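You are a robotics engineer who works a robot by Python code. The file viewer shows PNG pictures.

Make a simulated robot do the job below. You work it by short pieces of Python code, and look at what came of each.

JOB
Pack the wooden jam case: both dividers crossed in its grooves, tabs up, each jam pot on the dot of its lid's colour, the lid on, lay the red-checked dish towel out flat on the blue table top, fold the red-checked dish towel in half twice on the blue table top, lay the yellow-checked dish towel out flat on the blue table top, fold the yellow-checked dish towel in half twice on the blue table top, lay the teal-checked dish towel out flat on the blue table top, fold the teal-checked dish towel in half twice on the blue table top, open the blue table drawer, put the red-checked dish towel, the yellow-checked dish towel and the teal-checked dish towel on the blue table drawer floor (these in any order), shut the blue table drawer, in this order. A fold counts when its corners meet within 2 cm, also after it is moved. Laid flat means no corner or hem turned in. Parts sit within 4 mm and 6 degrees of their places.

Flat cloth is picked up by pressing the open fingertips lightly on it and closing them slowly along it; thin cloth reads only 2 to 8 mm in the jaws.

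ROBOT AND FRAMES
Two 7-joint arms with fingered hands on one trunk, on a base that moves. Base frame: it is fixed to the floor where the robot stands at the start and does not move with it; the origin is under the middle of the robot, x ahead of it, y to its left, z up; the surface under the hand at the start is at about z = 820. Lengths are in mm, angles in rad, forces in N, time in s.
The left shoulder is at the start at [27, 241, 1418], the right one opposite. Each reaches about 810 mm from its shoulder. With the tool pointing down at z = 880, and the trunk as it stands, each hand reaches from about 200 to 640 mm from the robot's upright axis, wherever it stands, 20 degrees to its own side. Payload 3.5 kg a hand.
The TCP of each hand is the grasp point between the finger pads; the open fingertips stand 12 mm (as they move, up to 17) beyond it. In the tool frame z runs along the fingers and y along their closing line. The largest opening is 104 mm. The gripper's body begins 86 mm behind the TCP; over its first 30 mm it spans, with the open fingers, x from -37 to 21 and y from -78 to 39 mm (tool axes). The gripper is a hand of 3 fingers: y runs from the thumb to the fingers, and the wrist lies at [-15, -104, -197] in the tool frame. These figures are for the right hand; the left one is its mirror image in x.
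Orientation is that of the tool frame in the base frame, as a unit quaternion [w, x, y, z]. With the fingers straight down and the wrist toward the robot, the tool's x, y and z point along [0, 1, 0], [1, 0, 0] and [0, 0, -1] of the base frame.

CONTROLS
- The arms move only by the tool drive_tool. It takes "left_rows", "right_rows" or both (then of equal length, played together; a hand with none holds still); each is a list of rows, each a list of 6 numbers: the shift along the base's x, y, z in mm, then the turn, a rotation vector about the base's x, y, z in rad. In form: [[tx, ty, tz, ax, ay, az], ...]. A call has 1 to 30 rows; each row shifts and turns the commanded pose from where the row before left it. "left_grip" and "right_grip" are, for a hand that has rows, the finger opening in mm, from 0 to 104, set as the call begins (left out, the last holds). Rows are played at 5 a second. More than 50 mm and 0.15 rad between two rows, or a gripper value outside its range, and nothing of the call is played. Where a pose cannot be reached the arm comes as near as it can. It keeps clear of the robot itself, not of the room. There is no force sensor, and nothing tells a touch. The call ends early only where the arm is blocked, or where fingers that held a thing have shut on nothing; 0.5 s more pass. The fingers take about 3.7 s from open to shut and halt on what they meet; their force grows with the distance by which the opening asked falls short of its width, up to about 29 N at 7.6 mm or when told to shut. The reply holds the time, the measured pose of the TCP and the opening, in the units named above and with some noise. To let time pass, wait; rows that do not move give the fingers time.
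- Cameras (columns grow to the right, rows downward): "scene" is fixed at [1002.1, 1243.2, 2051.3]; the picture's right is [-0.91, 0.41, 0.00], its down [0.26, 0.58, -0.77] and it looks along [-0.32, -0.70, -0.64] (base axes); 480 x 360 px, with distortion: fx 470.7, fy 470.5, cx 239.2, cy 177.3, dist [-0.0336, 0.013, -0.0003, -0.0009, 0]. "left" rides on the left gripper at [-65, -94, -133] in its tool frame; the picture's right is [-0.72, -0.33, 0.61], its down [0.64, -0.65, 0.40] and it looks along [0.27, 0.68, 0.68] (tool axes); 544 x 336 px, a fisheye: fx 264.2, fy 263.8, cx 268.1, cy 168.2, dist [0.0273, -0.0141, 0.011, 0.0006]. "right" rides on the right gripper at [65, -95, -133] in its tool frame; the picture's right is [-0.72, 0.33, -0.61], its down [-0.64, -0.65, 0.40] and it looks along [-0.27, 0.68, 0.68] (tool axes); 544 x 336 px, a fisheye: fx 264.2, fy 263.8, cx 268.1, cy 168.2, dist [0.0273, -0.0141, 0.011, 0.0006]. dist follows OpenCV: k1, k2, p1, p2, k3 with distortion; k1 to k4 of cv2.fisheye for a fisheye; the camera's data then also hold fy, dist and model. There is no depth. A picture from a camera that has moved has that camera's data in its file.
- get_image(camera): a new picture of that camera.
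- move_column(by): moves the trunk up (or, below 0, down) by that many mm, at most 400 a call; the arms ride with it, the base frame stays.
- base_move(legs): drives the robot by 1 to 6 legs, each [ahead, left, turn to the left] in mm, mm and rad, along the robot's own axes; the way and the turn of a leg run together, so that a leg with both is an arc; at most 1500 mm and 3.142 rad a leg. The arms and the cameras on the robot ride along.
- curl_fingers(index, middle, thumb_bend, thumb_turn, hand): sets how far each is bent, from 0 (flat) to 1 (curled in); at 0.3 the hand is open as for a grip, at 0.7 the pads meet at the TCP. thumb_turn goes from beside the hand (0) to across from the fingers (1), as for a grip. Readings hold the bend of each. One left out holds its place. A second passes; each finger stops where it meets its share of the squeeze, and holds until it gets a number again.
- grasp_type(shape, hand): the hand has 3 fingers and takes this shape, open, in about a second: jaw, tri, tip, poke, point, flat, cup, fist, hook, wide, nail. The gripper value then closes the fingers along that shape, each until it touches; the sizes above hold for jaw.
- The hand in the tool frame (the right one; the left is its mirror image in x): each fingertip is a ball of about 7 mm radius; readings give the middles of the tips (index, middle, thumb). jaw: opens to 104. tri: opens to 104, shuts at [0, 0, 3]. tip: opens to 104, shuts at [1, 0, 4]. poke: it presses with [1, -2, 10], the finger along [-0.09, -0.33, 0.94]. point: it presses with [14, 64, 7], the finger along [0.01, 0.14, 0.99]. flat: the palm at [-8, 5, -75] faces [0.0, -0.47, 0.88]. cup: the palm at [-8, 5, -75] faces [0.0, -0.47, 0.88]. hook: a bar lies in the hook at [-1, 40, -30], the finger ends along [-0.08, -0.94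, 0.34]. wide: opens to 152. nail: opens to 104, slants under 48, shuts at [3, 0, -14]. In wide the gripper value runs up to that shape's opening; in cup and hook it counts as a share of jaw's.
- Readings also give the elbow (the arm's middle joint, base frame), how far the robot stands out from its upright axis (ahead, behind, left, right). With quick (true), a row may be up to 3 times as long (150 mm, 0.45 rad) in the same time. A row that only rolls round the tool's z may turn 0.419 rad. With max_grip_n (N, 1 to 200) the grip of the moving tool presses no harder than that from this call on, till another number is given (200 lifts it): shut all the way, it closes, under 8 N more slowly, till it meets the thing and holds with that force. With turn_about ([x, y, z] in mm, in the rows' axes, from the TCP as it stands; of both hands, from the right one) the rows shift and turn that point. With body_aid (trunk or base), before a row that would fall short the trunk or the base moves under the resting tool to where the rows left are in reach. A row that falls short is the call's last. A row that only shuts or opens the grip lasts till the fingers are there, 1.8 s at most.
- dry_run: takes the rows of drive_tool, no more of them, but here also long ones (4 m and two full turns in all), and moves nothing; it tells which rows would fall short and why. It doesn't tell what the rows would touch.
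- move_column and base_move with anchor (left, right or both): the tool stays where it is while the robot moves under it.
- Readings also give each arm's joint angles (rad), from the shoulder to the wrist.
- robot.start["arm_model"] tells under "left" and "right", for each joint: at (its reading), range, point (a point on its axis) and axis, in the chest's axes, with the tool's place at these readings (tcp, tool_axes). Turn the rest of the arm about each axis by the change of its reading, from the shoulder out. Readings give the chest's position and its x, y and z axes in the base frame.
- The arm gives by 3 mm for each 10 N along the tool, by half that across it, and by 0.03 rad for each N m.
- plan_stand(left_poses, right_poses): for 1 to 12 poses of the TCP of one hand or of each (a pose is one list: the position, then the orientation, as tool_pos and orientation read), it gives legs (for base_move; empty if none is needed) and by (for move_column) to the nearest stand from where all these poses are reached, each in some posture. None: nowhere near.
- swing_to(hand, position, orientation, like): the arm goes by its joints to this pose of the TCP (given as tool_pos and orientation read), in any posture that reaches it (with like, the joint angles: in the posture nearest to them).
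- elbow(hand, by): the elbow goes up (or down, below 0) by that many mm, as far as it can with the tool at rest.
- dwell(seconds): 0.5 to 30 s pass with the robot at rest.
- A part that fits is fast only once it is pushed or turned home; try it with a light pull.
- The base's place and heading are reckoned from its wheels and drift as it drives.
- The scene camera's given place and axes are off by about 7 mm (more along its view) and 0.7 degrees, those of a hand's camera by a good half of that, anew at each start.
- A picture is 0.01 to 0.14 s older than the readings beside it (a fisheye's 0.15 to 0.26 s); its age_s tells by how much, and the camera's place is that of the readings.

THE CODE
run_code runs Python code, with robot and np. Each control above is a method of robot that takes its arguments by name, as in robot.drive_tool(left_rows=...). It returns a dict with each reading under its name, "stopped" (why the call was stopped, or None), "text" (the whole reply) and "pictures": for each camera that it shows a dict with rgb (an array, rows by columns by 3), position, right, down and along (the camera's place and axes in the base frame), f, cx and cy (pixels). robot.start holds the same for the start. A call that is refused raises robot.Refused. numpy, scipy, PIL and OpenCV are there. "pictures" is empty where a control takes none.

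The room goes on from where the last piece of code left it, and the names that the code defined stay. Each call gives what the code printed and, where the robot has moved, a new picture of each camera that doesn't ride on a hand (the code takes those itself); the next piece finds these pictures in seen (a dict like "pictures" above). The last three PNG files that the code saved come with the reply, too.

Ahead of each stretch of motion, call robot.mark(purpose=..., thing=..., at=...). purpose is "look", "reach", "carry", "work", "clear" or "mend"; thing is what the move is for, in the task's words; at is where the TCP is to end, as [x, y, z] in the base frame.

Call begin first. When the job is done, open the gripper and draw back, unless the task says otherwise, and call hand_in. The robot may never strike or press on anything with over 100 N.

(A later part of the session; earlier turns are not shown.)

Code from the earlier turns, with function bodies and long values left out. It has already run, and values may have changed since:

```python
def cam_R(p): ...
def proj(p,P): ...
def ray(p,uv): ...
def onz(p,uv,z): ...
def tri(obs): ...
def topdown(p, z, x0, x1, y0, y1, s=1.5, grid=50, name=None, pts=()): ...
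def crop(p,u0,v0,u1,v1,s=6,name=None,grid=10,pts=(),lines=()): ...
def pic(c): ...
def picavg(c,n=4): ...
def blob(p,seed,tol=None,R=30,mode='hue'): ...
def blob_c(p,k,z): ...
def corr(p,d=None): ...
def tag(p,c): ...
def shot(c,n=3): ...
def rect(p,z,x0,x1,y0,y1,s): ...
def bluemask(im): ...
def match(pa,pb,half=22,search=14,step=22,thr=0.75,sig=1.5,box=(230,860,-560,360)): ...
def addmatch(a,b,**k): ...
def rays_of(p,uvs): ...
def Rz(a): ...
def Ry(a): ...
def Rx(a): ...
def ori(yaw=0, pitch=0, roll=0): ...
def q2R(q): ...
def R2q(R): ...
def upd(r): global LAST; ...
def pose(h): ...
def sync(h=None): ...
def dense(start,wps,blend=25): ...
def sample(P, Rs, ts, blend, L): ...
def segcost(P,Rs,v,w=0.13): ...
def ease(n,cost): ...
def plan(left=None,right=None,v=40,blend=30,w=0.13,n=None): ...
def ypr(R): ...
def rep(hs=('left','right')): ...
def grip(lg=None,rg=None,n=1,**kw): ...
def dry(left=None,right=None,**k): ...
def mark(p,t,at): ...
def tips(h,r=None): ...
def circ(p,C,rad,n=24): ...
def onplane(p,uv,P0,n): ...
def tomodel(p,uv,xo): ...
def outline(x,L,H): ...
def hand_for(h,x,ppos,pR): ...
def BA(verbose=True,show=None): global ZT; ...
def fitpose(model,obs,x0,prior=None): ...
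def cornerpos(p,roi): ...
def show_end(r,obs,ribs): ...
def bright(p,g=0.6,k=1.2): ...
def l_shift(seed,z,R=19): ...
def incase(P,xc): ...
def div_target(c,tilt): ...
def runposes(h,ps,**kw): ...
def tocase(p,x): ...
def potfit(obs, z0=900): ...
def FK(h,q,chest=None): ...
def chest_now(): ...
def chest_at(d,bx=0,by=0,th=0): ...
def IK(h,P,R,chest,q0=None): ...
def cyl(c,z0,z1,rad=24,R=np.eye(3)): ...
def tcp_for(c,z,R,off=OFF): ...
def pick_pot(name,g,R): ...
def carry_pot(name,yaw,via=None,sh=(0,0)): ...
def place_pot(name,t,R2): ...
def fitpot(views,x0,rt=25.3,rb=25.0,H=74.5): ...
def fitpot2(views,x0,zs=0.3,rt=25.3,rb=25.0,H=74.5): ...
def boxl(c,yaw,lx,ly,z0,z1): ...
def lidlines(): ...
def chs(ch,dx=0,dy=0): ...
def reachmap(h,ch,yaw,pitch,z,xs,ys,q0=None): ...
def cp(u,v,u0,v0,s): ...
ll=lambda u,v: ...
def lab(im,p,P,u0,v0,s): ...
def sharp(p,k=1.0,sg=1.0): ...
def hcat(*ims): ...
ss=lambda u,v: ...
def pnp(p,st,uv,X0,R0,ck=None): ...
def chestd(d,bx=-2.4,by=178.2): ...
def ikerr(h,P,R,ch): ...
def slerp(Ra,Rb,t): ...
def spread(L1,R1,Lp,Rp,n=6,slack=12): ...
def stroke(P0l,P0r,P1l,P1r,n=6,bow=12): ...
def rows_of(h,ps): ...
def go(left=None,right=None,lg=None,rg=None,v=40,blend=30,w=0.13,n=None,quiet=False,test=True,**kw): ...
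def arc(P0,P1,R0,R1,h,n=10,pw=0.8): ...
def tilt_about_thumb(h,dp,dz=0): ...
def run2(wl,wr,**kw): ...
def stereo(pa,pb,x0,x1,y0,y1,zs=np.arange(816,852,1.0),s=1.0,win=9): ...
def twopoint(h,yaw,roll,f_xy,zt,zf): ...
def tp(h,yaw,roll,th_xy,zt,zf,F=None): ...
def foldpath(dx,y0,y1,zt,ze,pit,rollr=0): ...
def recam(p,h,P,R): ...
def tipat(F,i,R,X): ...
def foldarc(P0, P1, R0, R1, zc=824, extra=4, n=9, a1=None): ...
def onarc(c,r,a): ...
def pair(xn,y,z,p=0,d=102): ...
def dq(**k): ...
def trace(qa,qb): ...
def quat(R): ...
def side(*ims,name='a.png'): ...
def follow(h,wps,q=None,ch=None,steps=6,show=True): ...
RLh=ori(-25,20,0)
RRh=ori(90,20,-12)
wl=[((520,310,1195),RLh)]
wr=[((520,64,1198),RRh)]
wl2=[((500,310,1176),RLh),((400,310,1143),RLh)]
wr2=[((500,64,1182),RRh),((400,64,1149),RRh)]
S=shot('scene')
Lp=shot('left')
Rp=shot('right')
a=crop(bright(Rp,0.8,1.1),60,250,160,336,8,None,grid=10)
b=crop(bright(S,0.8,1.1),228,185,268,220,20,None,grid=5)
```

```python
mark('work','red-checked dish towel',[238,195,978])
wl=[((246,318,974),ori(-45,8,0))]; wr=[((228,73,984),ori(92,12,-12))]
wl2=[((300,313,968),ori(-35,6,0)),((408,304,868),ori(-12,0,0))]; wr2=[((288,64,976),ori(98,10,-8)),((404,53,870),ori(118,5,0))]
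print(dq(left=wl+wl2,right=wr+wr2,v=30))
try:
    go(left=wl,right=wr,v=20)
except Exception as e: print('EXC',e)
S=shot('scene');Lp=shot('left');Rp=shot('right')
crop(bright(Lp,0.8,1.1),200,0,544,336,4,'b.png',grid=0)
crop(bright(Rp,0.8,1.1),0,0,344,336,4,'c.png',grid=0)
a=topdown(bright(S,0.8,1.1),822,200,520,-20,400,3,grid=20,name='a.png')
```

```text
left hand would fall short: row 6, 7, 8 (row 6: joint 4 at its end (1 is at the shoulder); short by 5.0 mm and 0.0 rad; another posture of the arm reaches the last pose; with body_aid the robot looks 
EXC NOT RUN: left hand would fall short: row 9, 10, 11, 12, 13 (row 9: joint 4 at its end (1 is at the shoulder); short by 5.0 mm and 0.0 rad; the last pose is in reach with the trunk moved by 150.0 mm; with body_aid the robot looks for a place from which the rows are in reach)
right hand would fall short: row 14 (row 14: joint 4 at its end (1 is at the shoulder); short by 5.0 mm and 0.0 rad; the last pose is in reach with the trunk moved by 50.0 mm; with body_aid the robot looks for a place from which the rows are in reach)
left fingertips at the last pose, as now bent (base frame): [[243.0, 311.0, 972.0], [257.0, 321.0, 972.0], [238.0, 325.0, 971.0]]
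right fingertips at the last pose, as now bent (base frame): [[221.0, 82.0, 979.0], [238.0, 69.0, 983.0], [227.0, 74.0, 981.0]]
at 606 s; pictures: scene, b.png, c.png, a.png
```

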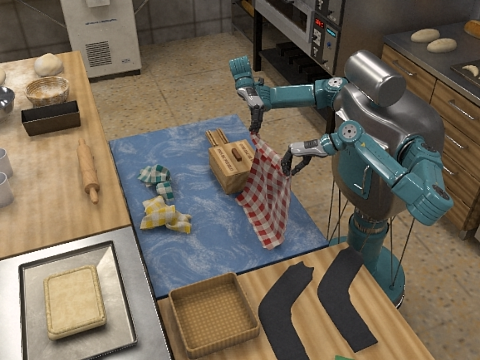

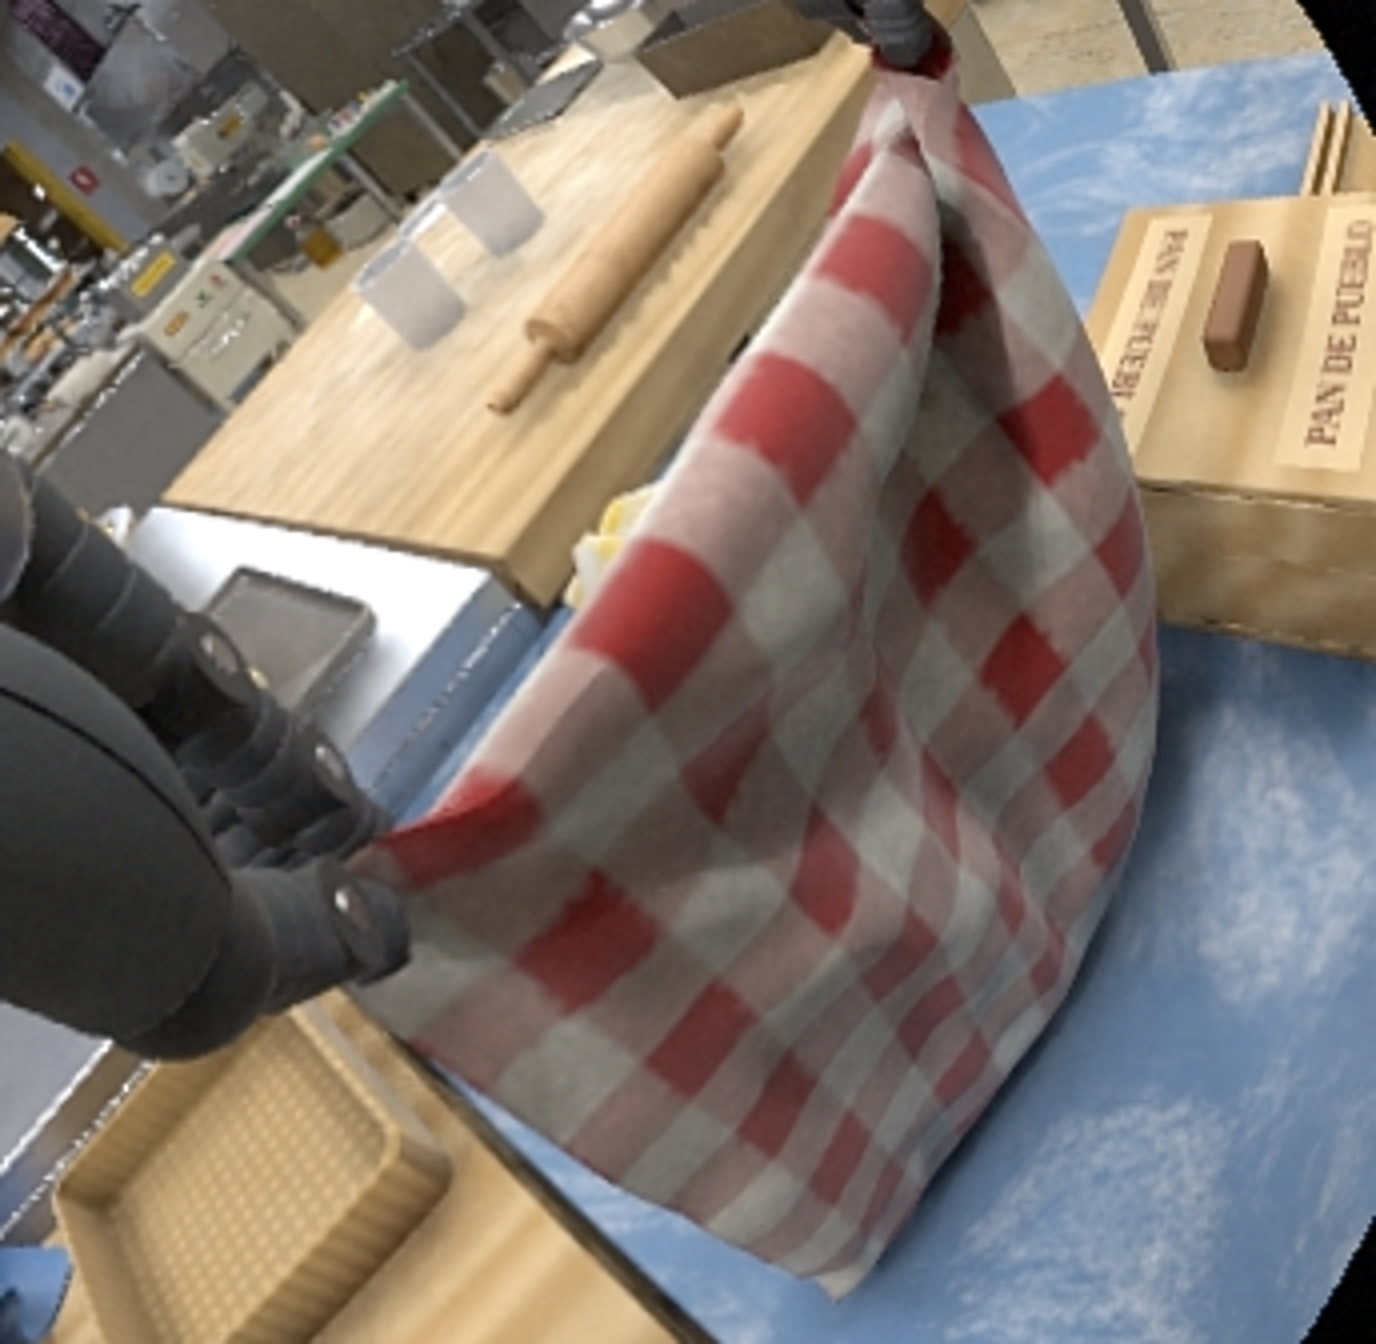

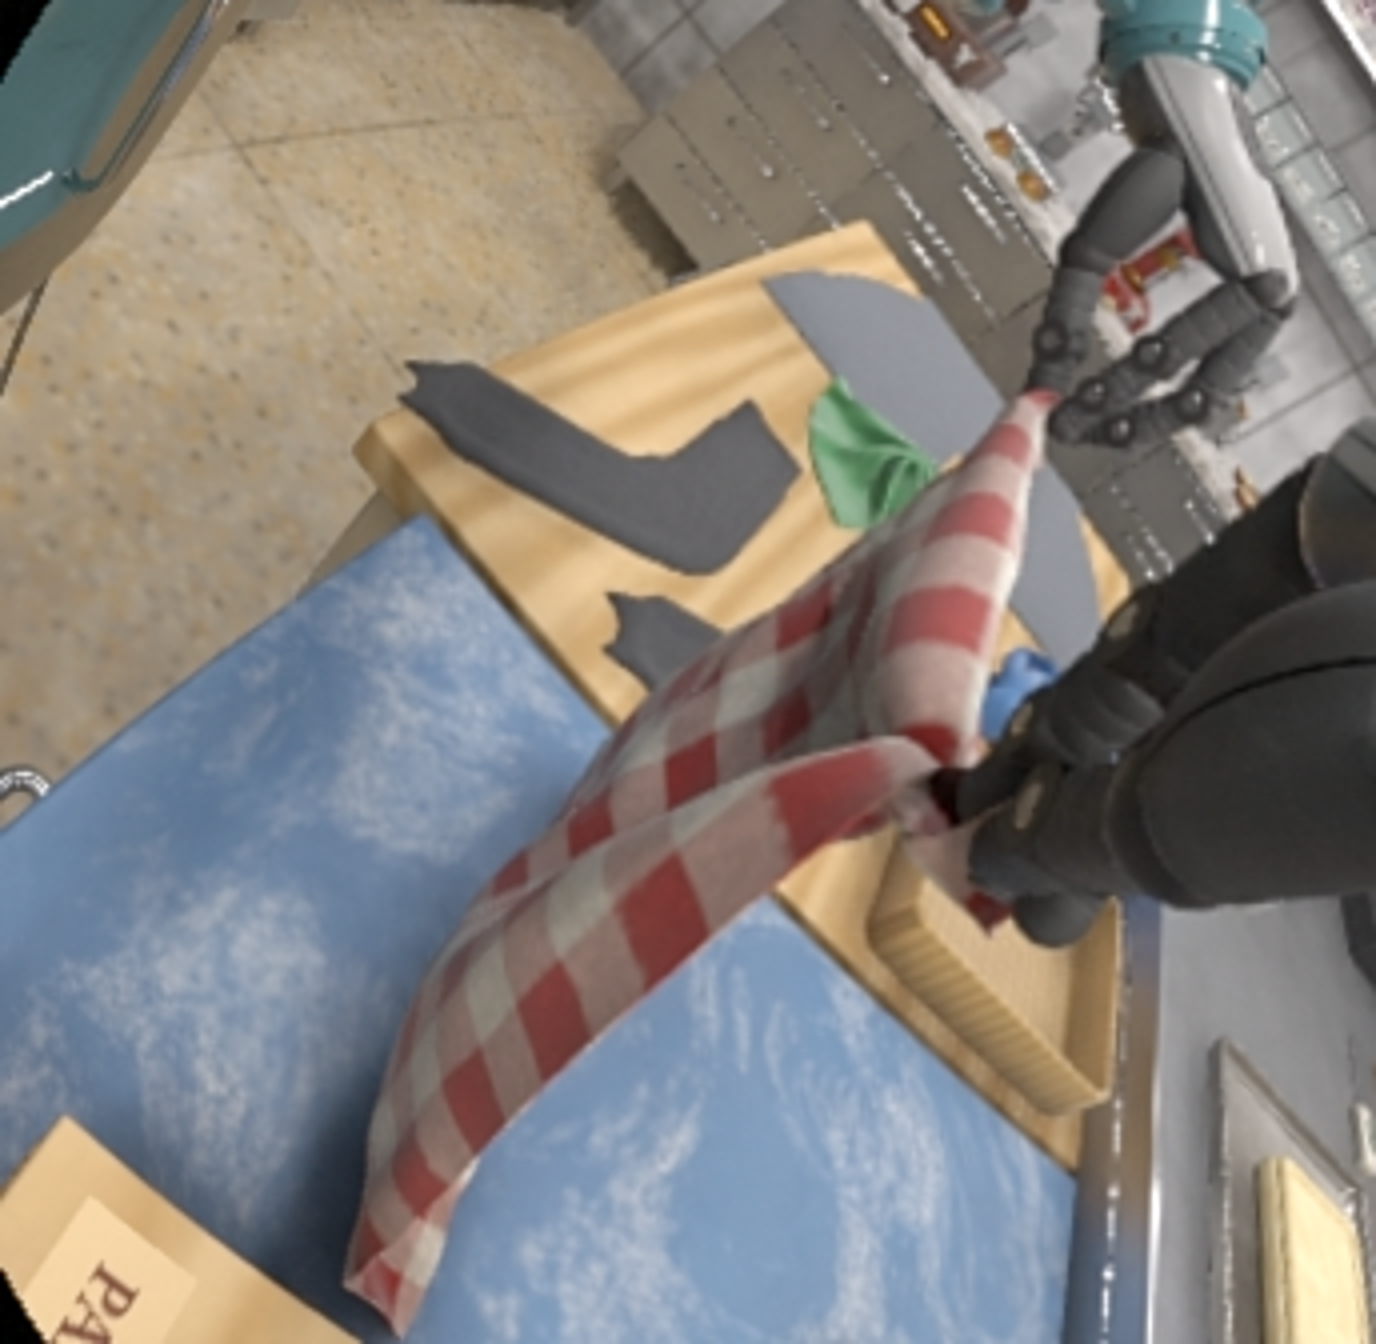

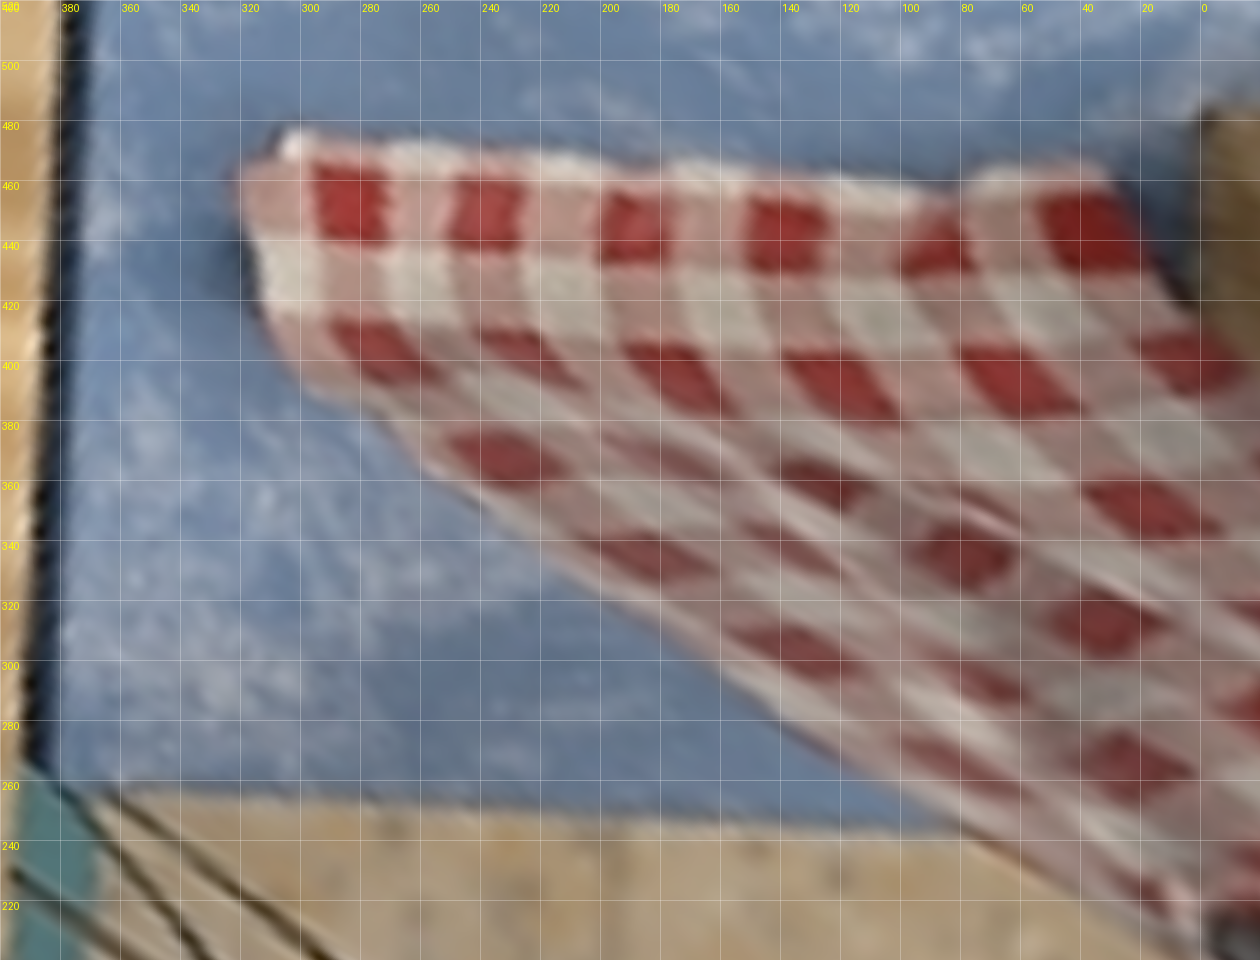

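```python
for yl,pl,rl in ((-70,0,-8),(-80,0,-10),(-60,-10,-15)):
  for yr,pr,rr in ((105,5,0),(100,5,8)):
    wl=[((323,314,1058),ori((-25+yl)/2-10,5,rl/2)),((246,318,974),ori(yl,pl,rl))]; wr=[((314,68,1066),ori((90+yr)/2,10,0)),((228,73,984),ori(yr,pr,rr))]
    wl2=[((300,313,968),ori(yl+15,0,rl/2)),((408,304,868),ori(-12,0,0))]; wr2=[((288,64,976),ori(yr+5,5,0)),((404,53,870),ori(118,5,0))]
    print(yl,yr,dq(left=wl+wl2,right=wr+wr2,v=30))
```

```text
-70 105 every row is in reach
-70 100 every row is in reach
-80 105 every row is in reach
-80 100 every row is in reach
-60 105 every row is in reach
-60 100 every row is in reach
at 606 s; pictures: scene
```

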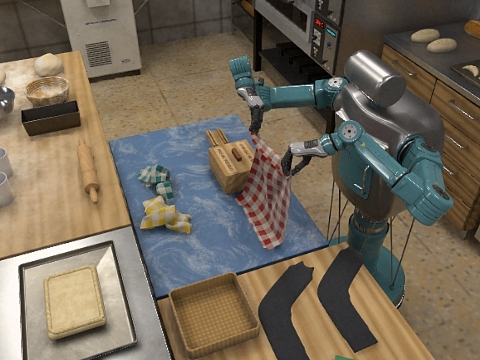

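```python
yl,pl,rl=-60,-10,-15; yr,pr,rr=105,5,0
wl=[((323,314,1058),ori(-50,5,-8)),((246,318,974),ori(yl,pl,rl))]; wr=[((314,68,1066),ori(98,10,0)),((228,73,984),ori(yr,pr,rr))]
try:
    go(left=wl,right=wr,v=20)
except Exception as e: print('EXC',e)
S=shot('scene');Lp=shot('left');Rp=shot('right')
crop(bright(Lp,0.8,1.1),200,0,544,336,3,'b.png',grid=0)
crop(bright(Rp,0.8,1.1),0,0,344,336,3,'c.png',grid=0)
a=topdown(bright(S,0.8,1.1),822,200,520,-20,400,3,grid=20,name='a.png')
```

```text
t 608.7 rows 14 stopped None
left [244.7 317.1 974.8] [-60.   -9.7 -15.1] w 0.0 err [-1.3 -0.9  0.8] [-0.3 -0.1 -0. ] q [1.85, 1.03, -1.45, 2.28, 1.84, -1.17, 0.3] elb [153.0, 665.0, 1139.0]
right [228.5  73.3 983.5] [104.8   5.1  -0.1] w 0.0 err [ 0.5  0.3 -0.5] [ 0.1 -0.1 -0.2] q [1.13, 0.7, -0.6, 2.26, 1.82, -1.6, -0.41] elb [187.0, -241.0, 996.0]
at 609 s; pictures: scene, b.png, c.png, a.png
```

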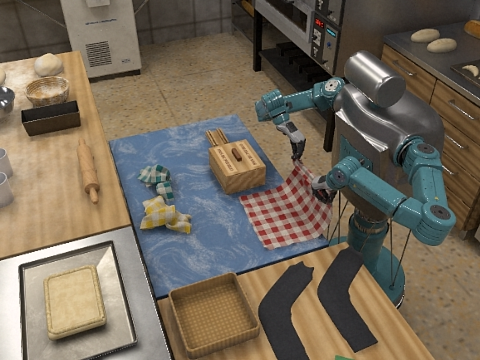

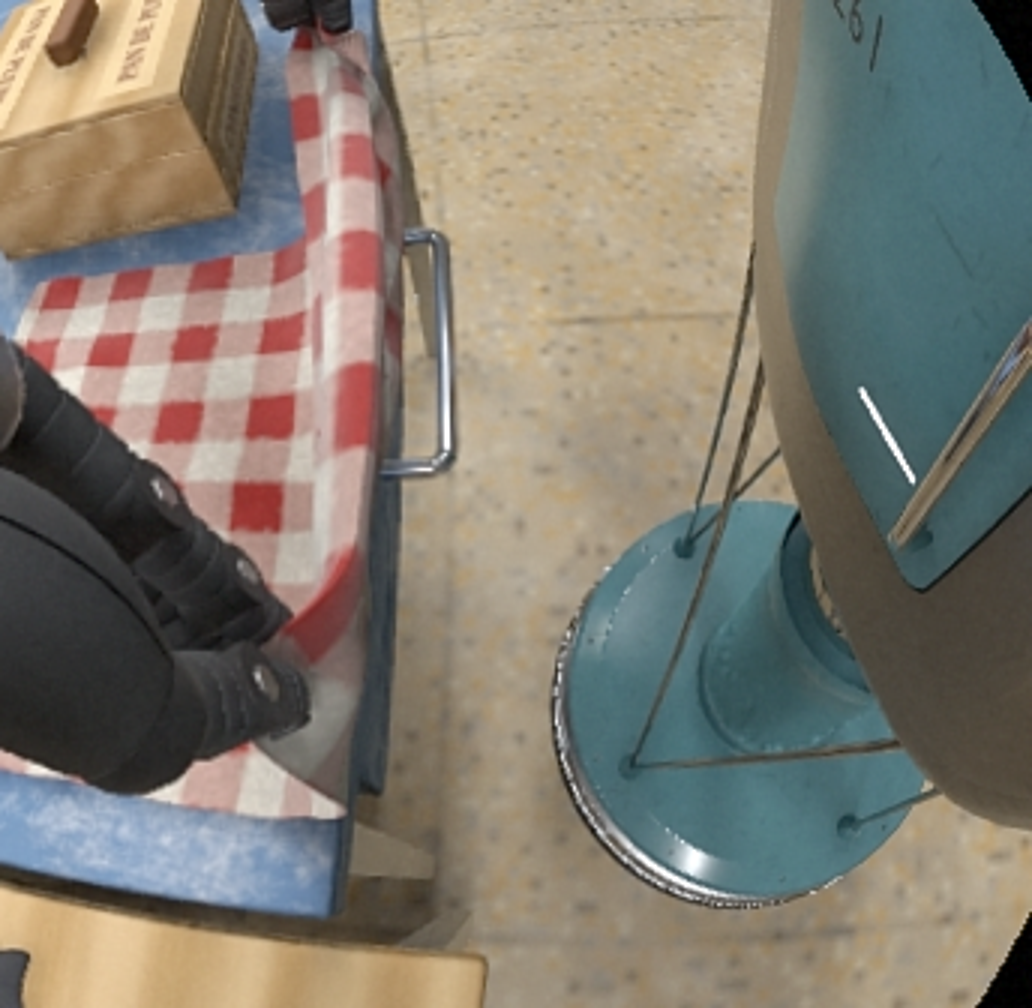

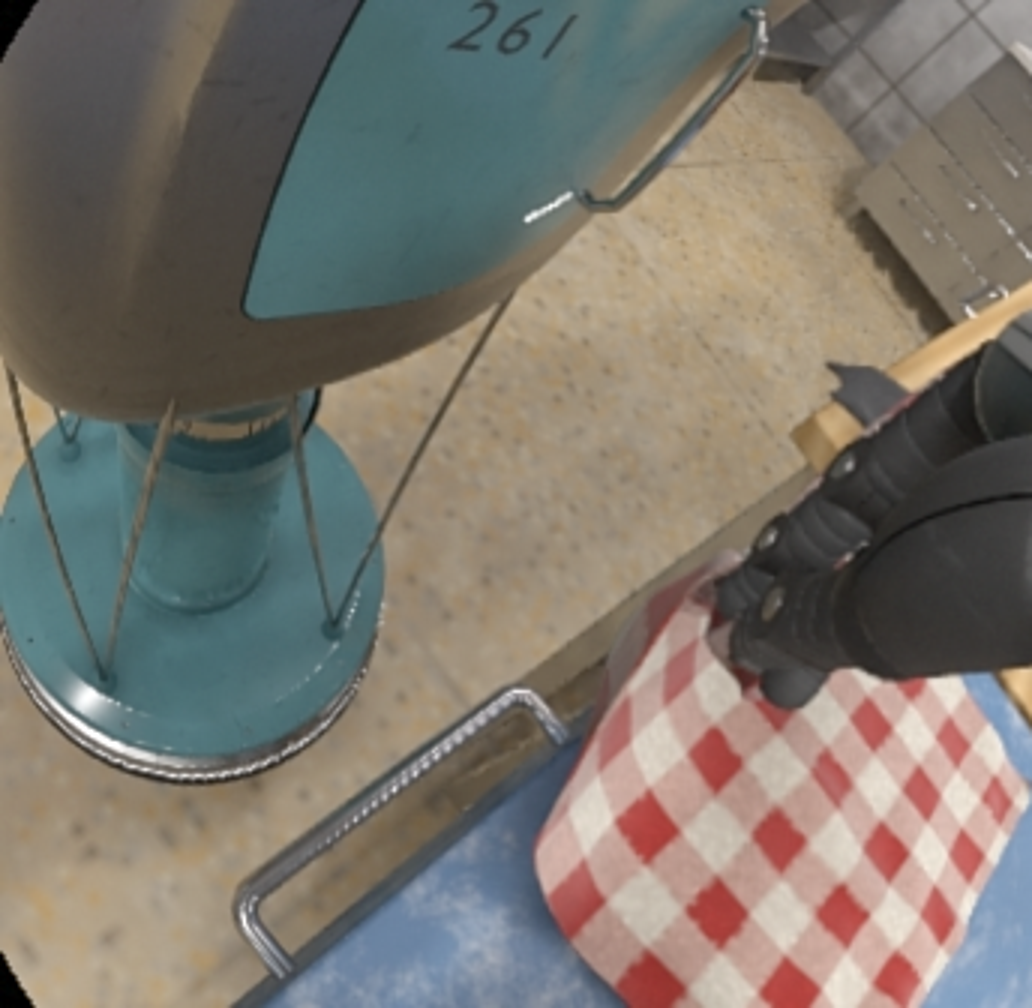

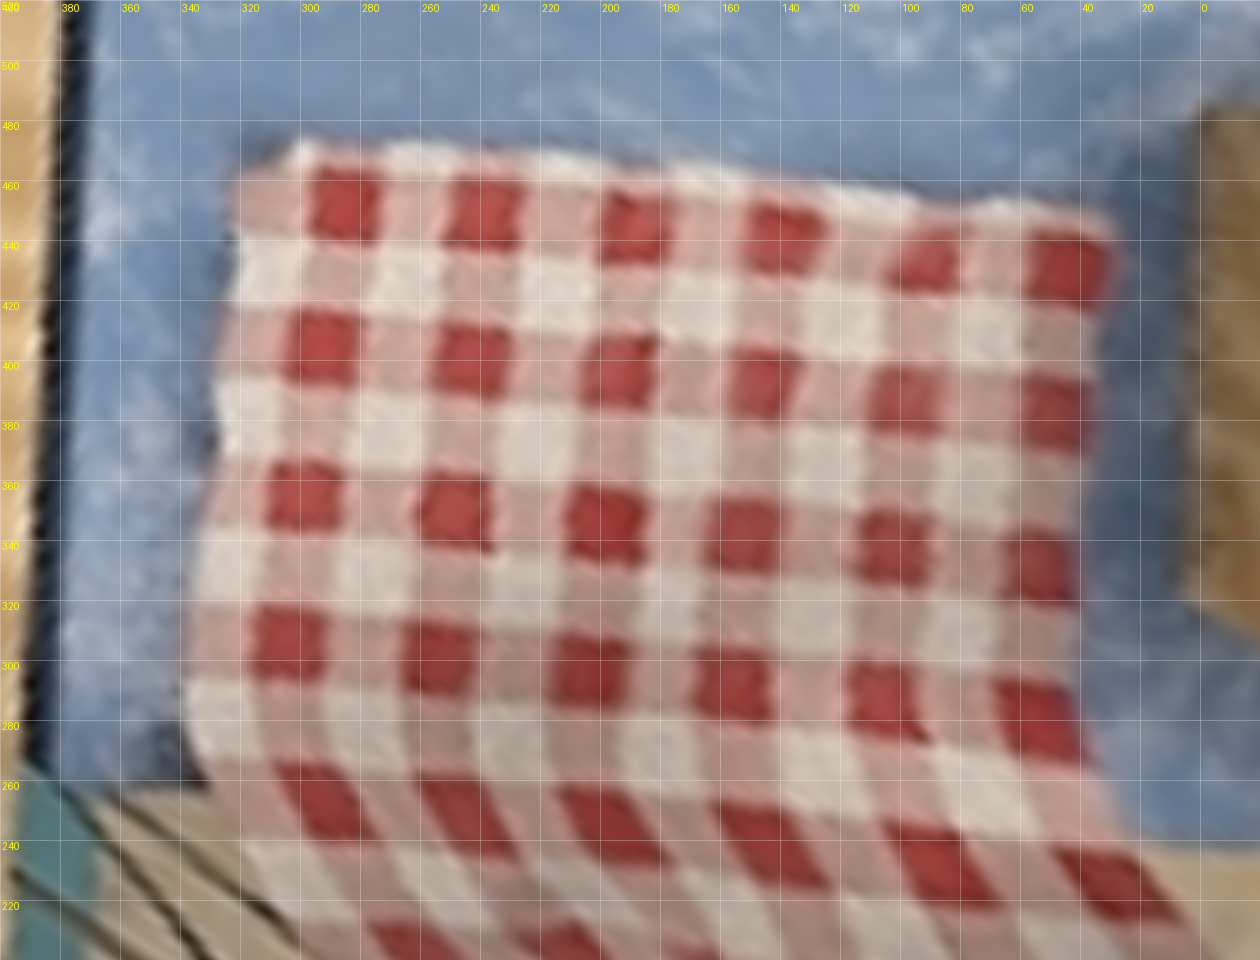

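```python
mark('work','red-checked dish towel',[400,175,868])
wl2=[((303,309,968),ori(-45,-3,-8)),((402,299,868),ori(-12,0,0))]; wr2=[((286,62,978),ori(110,5,0)),((392,51,870),ori(120,5,0))]
try:
    go(left=wl2,right=wr2,v=18,blend=20)
except Exception as e: print('EXC',e)
S=shot('scene');Lp=shot('left');Rp=shot('right')
crop(bright(Lp,0.8,1.1),200,0,544,336,4,'b.png',grid=0)
crop(bright(Rp,0.8,1.1),60,0,404,336,4,'c.png',grid=0)
crop(bright(S,0.8,1.1),230,170,335,260,12,'a.png',grid=10)
```

```text
t 612.2 rows 14 stopped None
left [401.3 299.2 868.7] [-12.1  -0.1  -0.1] w 0.0 err [-0.7  0.2  0.7] [-0.1  0.1 -0.1] q [1.66, 0.73, -1.64, 2.09, 0.81, -1.25, 1.27] elb [217.0, 601.0, 1093.0]
right [392.4  51.1 869.5] [119.9   5.3  -0. ] w 0.0 err [ 0.4  0.1 -0.5] [ 0.3  0.2 -0.1] q [1.2, 0.45, -0.77, 1.33, 1.67, -1.77, -1.33] elb [226.0, -173.0, 988.0]
at 612 s; pictures: scene, b.png, c.png, a.png
```

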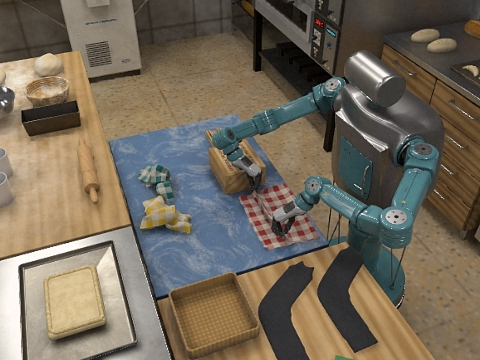

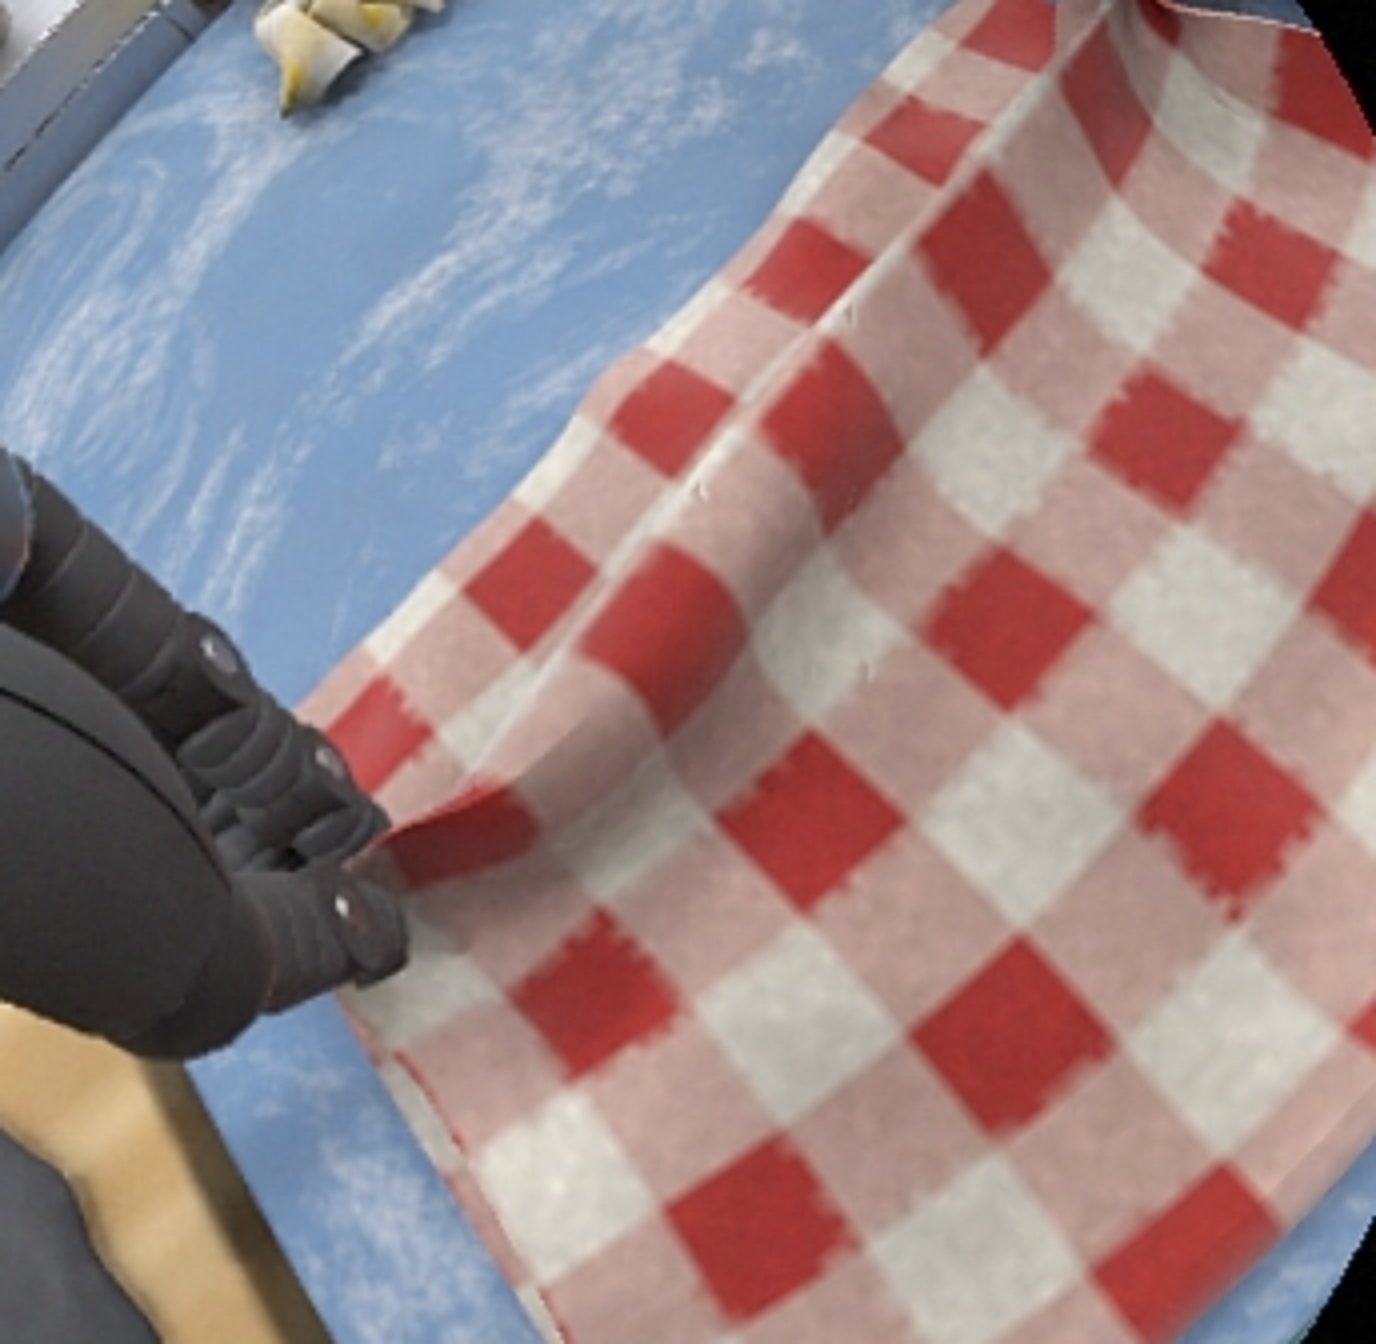

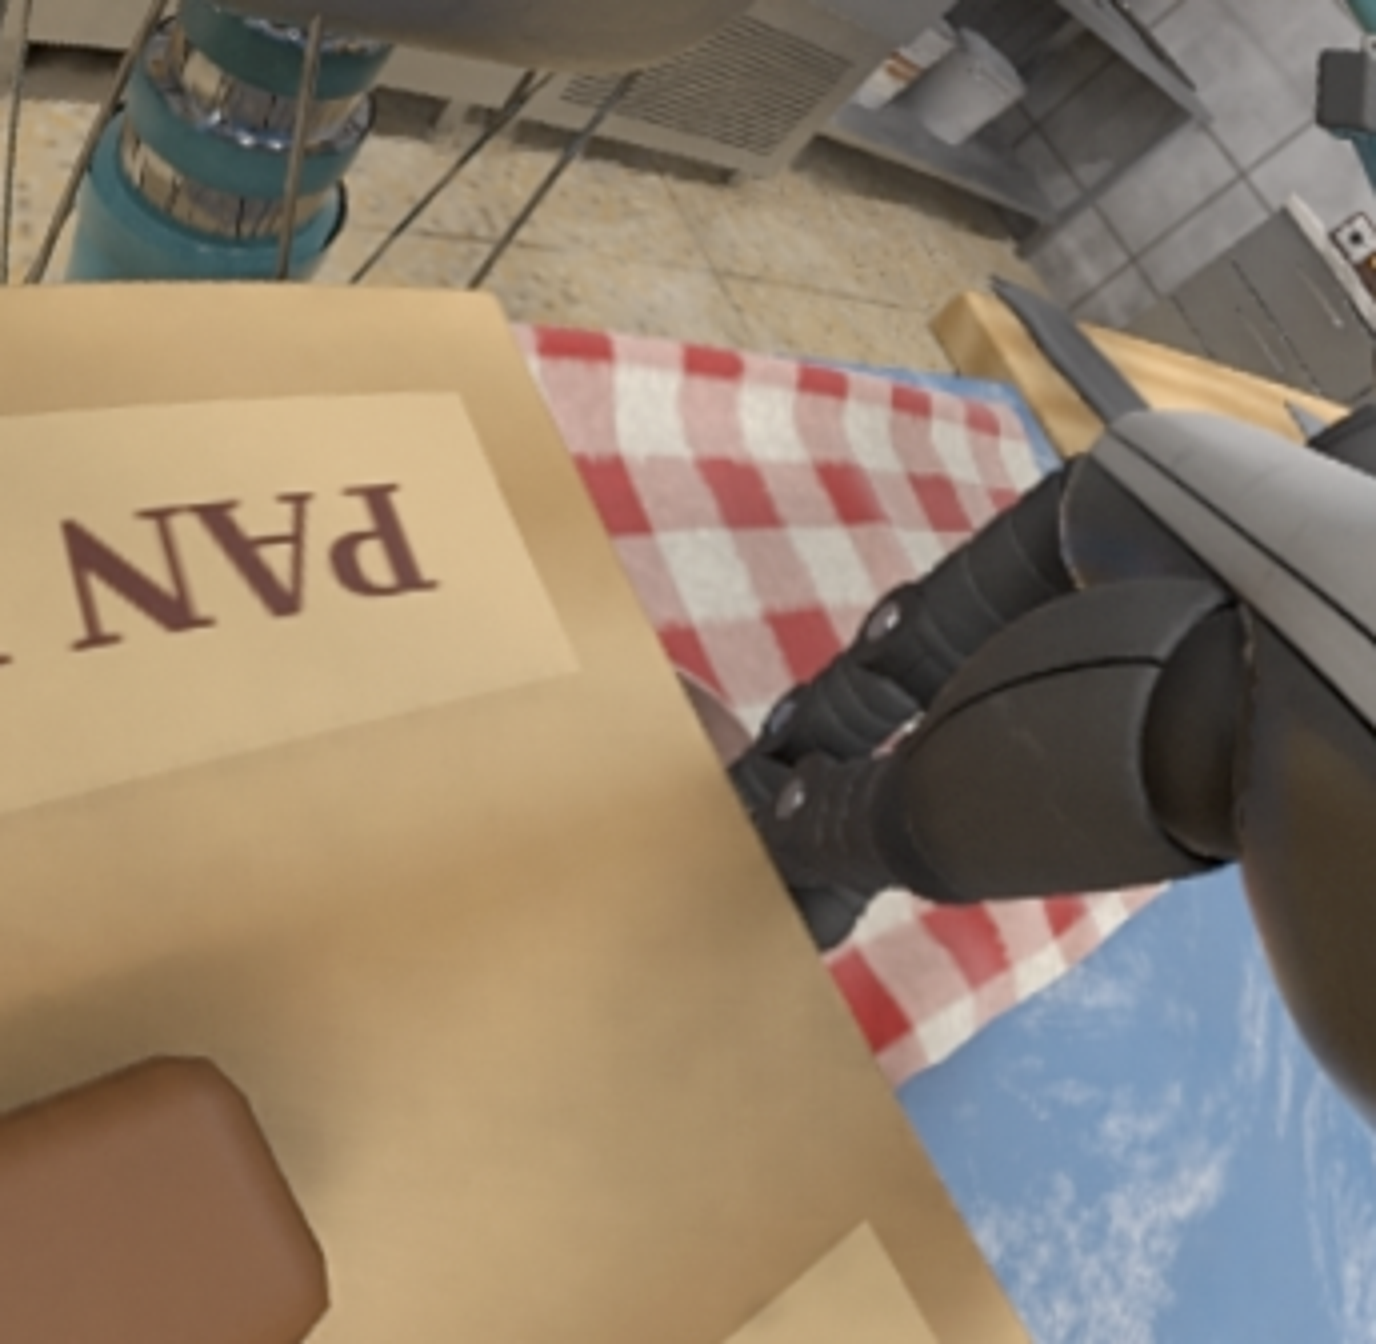

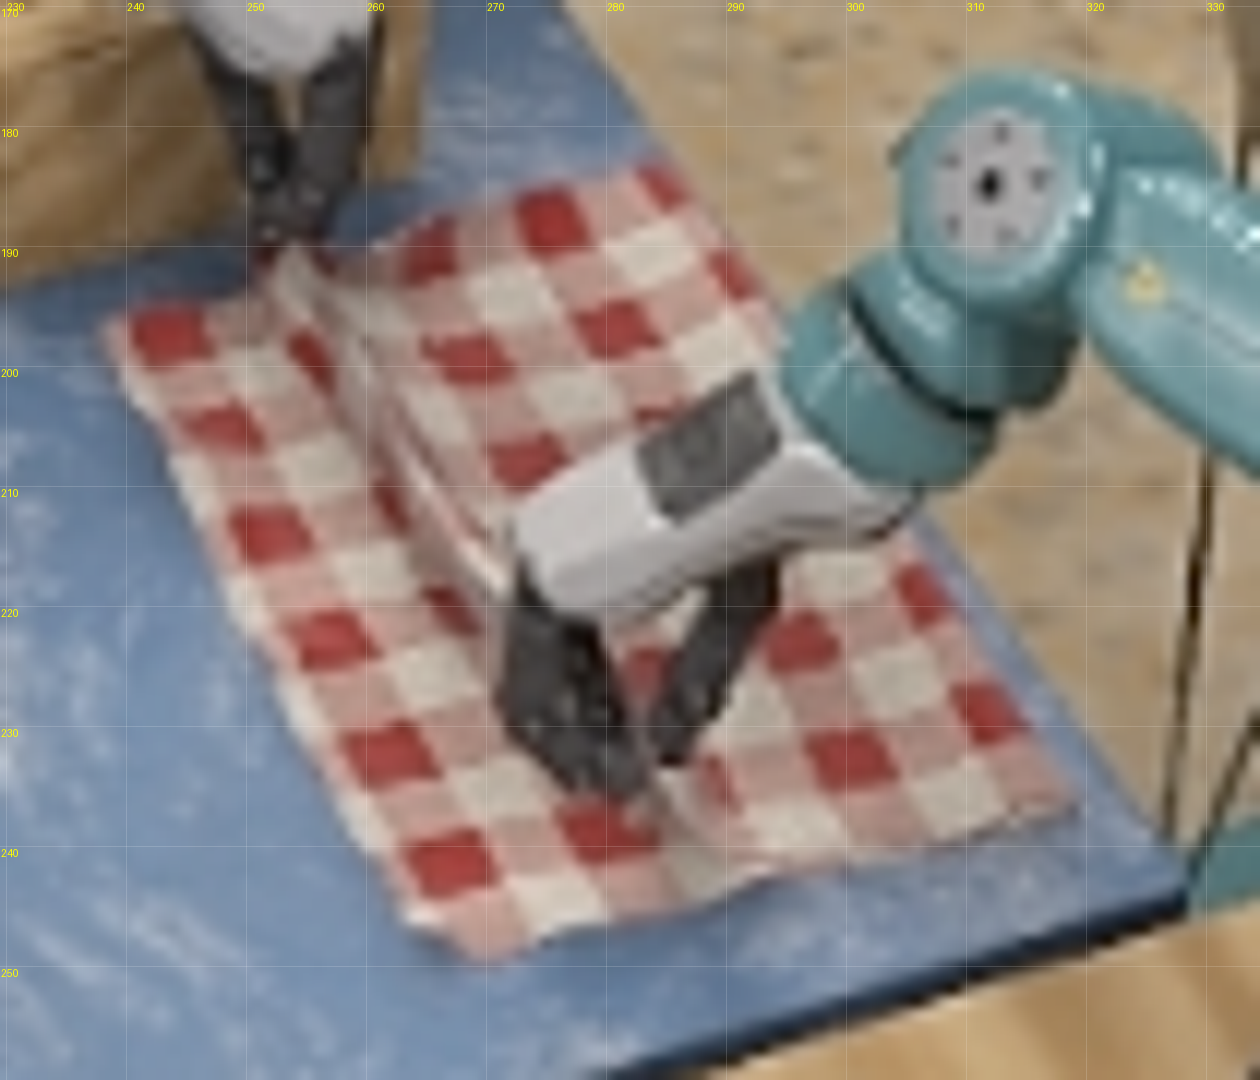

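```python
S=shot('scene',8)
crop(sharp(bright(S,0.8,1.1)),235,180,300,255,18,'a.png',grid=5,pts=list(tips('left'))+list(tips('right')))
topdown(bright(Lp,0.8,1.1),826,240,500,0,350,4,grid=20,name='b.png')
```

```text
at 612 s; pictures: a.png, b.png
```

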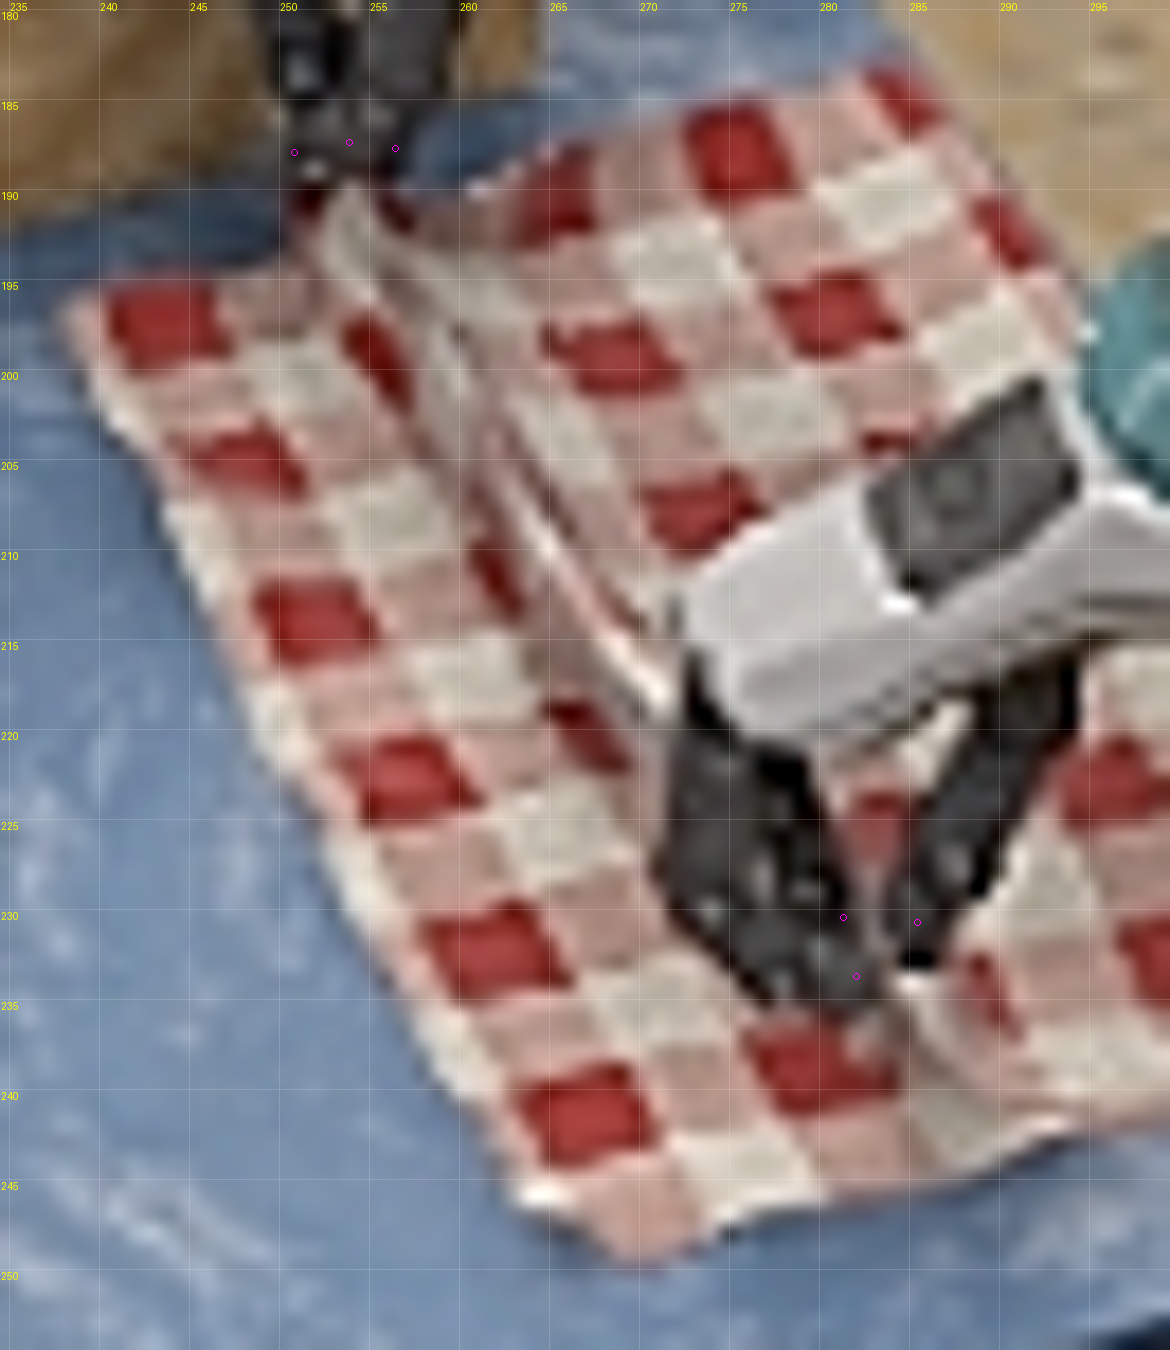

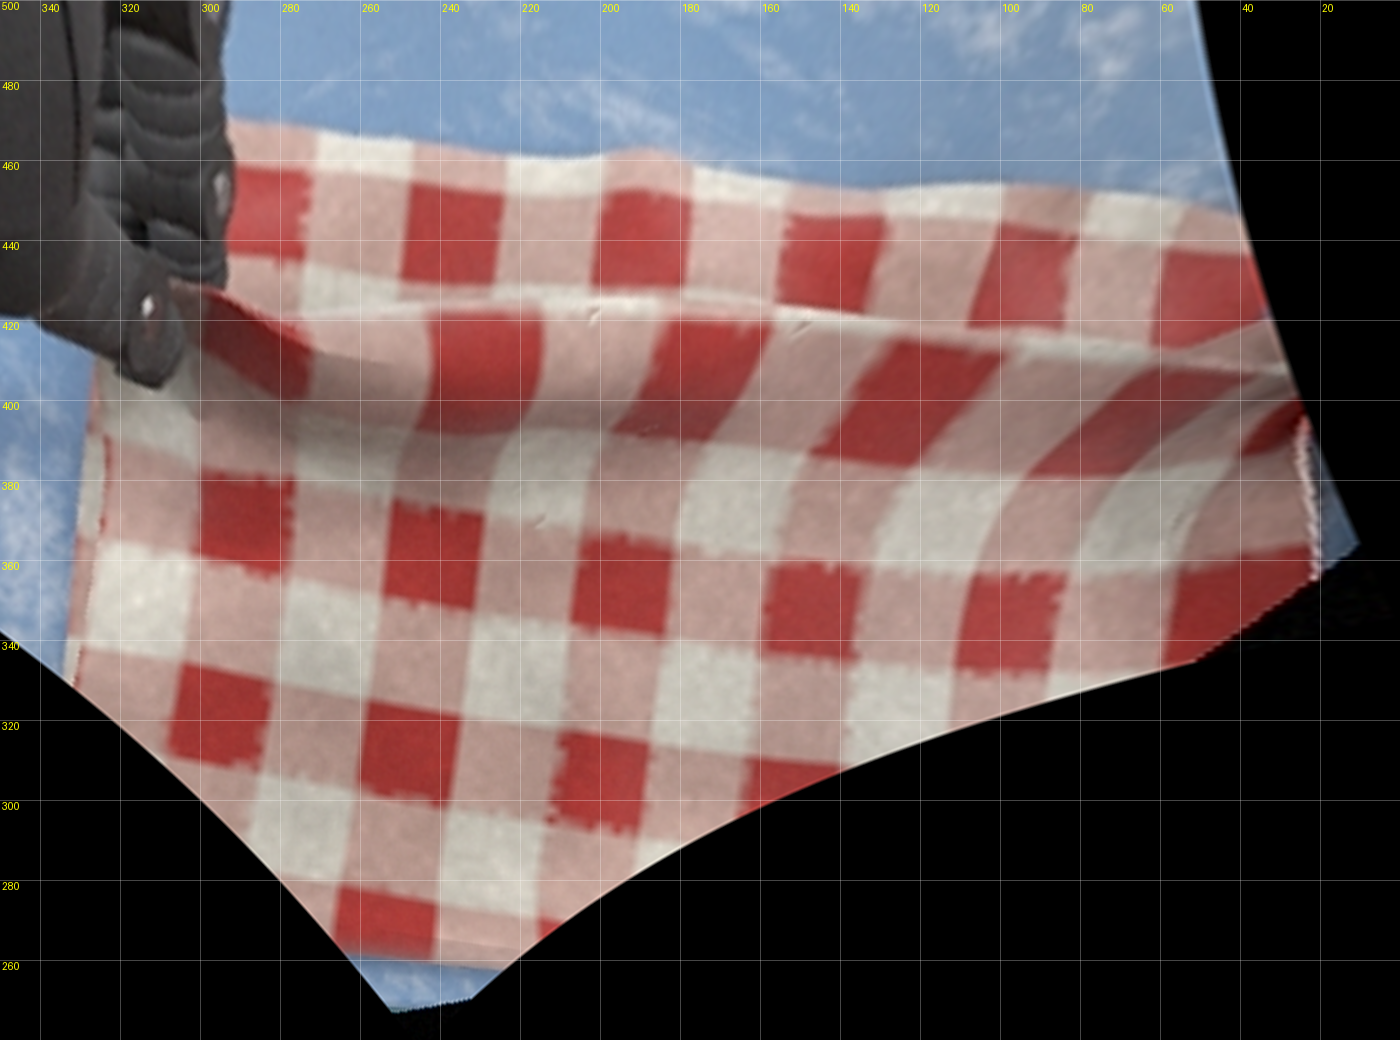

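```python
def tilt(R,a): return Ry(-a)@R
RLh=ori(-8,35,0); RRh=tilt(ori(128,8,0),18)
wl=[((411,300,876),RLh)]; wr=[((407,50,878),RRh)]
print(dq(left=wl,right=wr,v=10))
try: go(left=wl,right=wr,v=10)
except Exception as e: print('EXC',e)
S=shot('scene',8);Lp=shot('left');Rp=shot('right')
crop(sharp(bright(S,0.8,1.1)),235,180,300,255,16,'a.png',grid=5,pts=list(tips('left'))+list(tips('right')))
crop(bright(Lp,0.8,1.1),200,0,544,336,4,'b.png',grid=0)
crop(bright(Rp,0.8,1.1),60,0,404,336,3,'c.png',grid=0)
```

```text
every row is in reach
t 614.3 rows 7 stopped None
left [409.9 299.7 877. ] [-8.  34.9  0.1] w 0.0 err [-1.1 -0.3  1. ] [0.1 0.1 0. ] q [1.41, 0.79, -1.77, 2.3, -0.2, -1.39, 1.68] elb [190.0, 616.0, 1035.0]
right [407.4  49.6 877.9] [128.6  -2.9 -14.1] w 0.0 err [ 0.4 -0.4 -0.1] [0.2 0.2 0. ] q [1.18, 0.5, -0.76, 1.5, 1.58, -1.7, -1.51] elb [218.0, -189.0, 987.0]
at 615 s; pictures: scene, a.png, b.png, c.png
```

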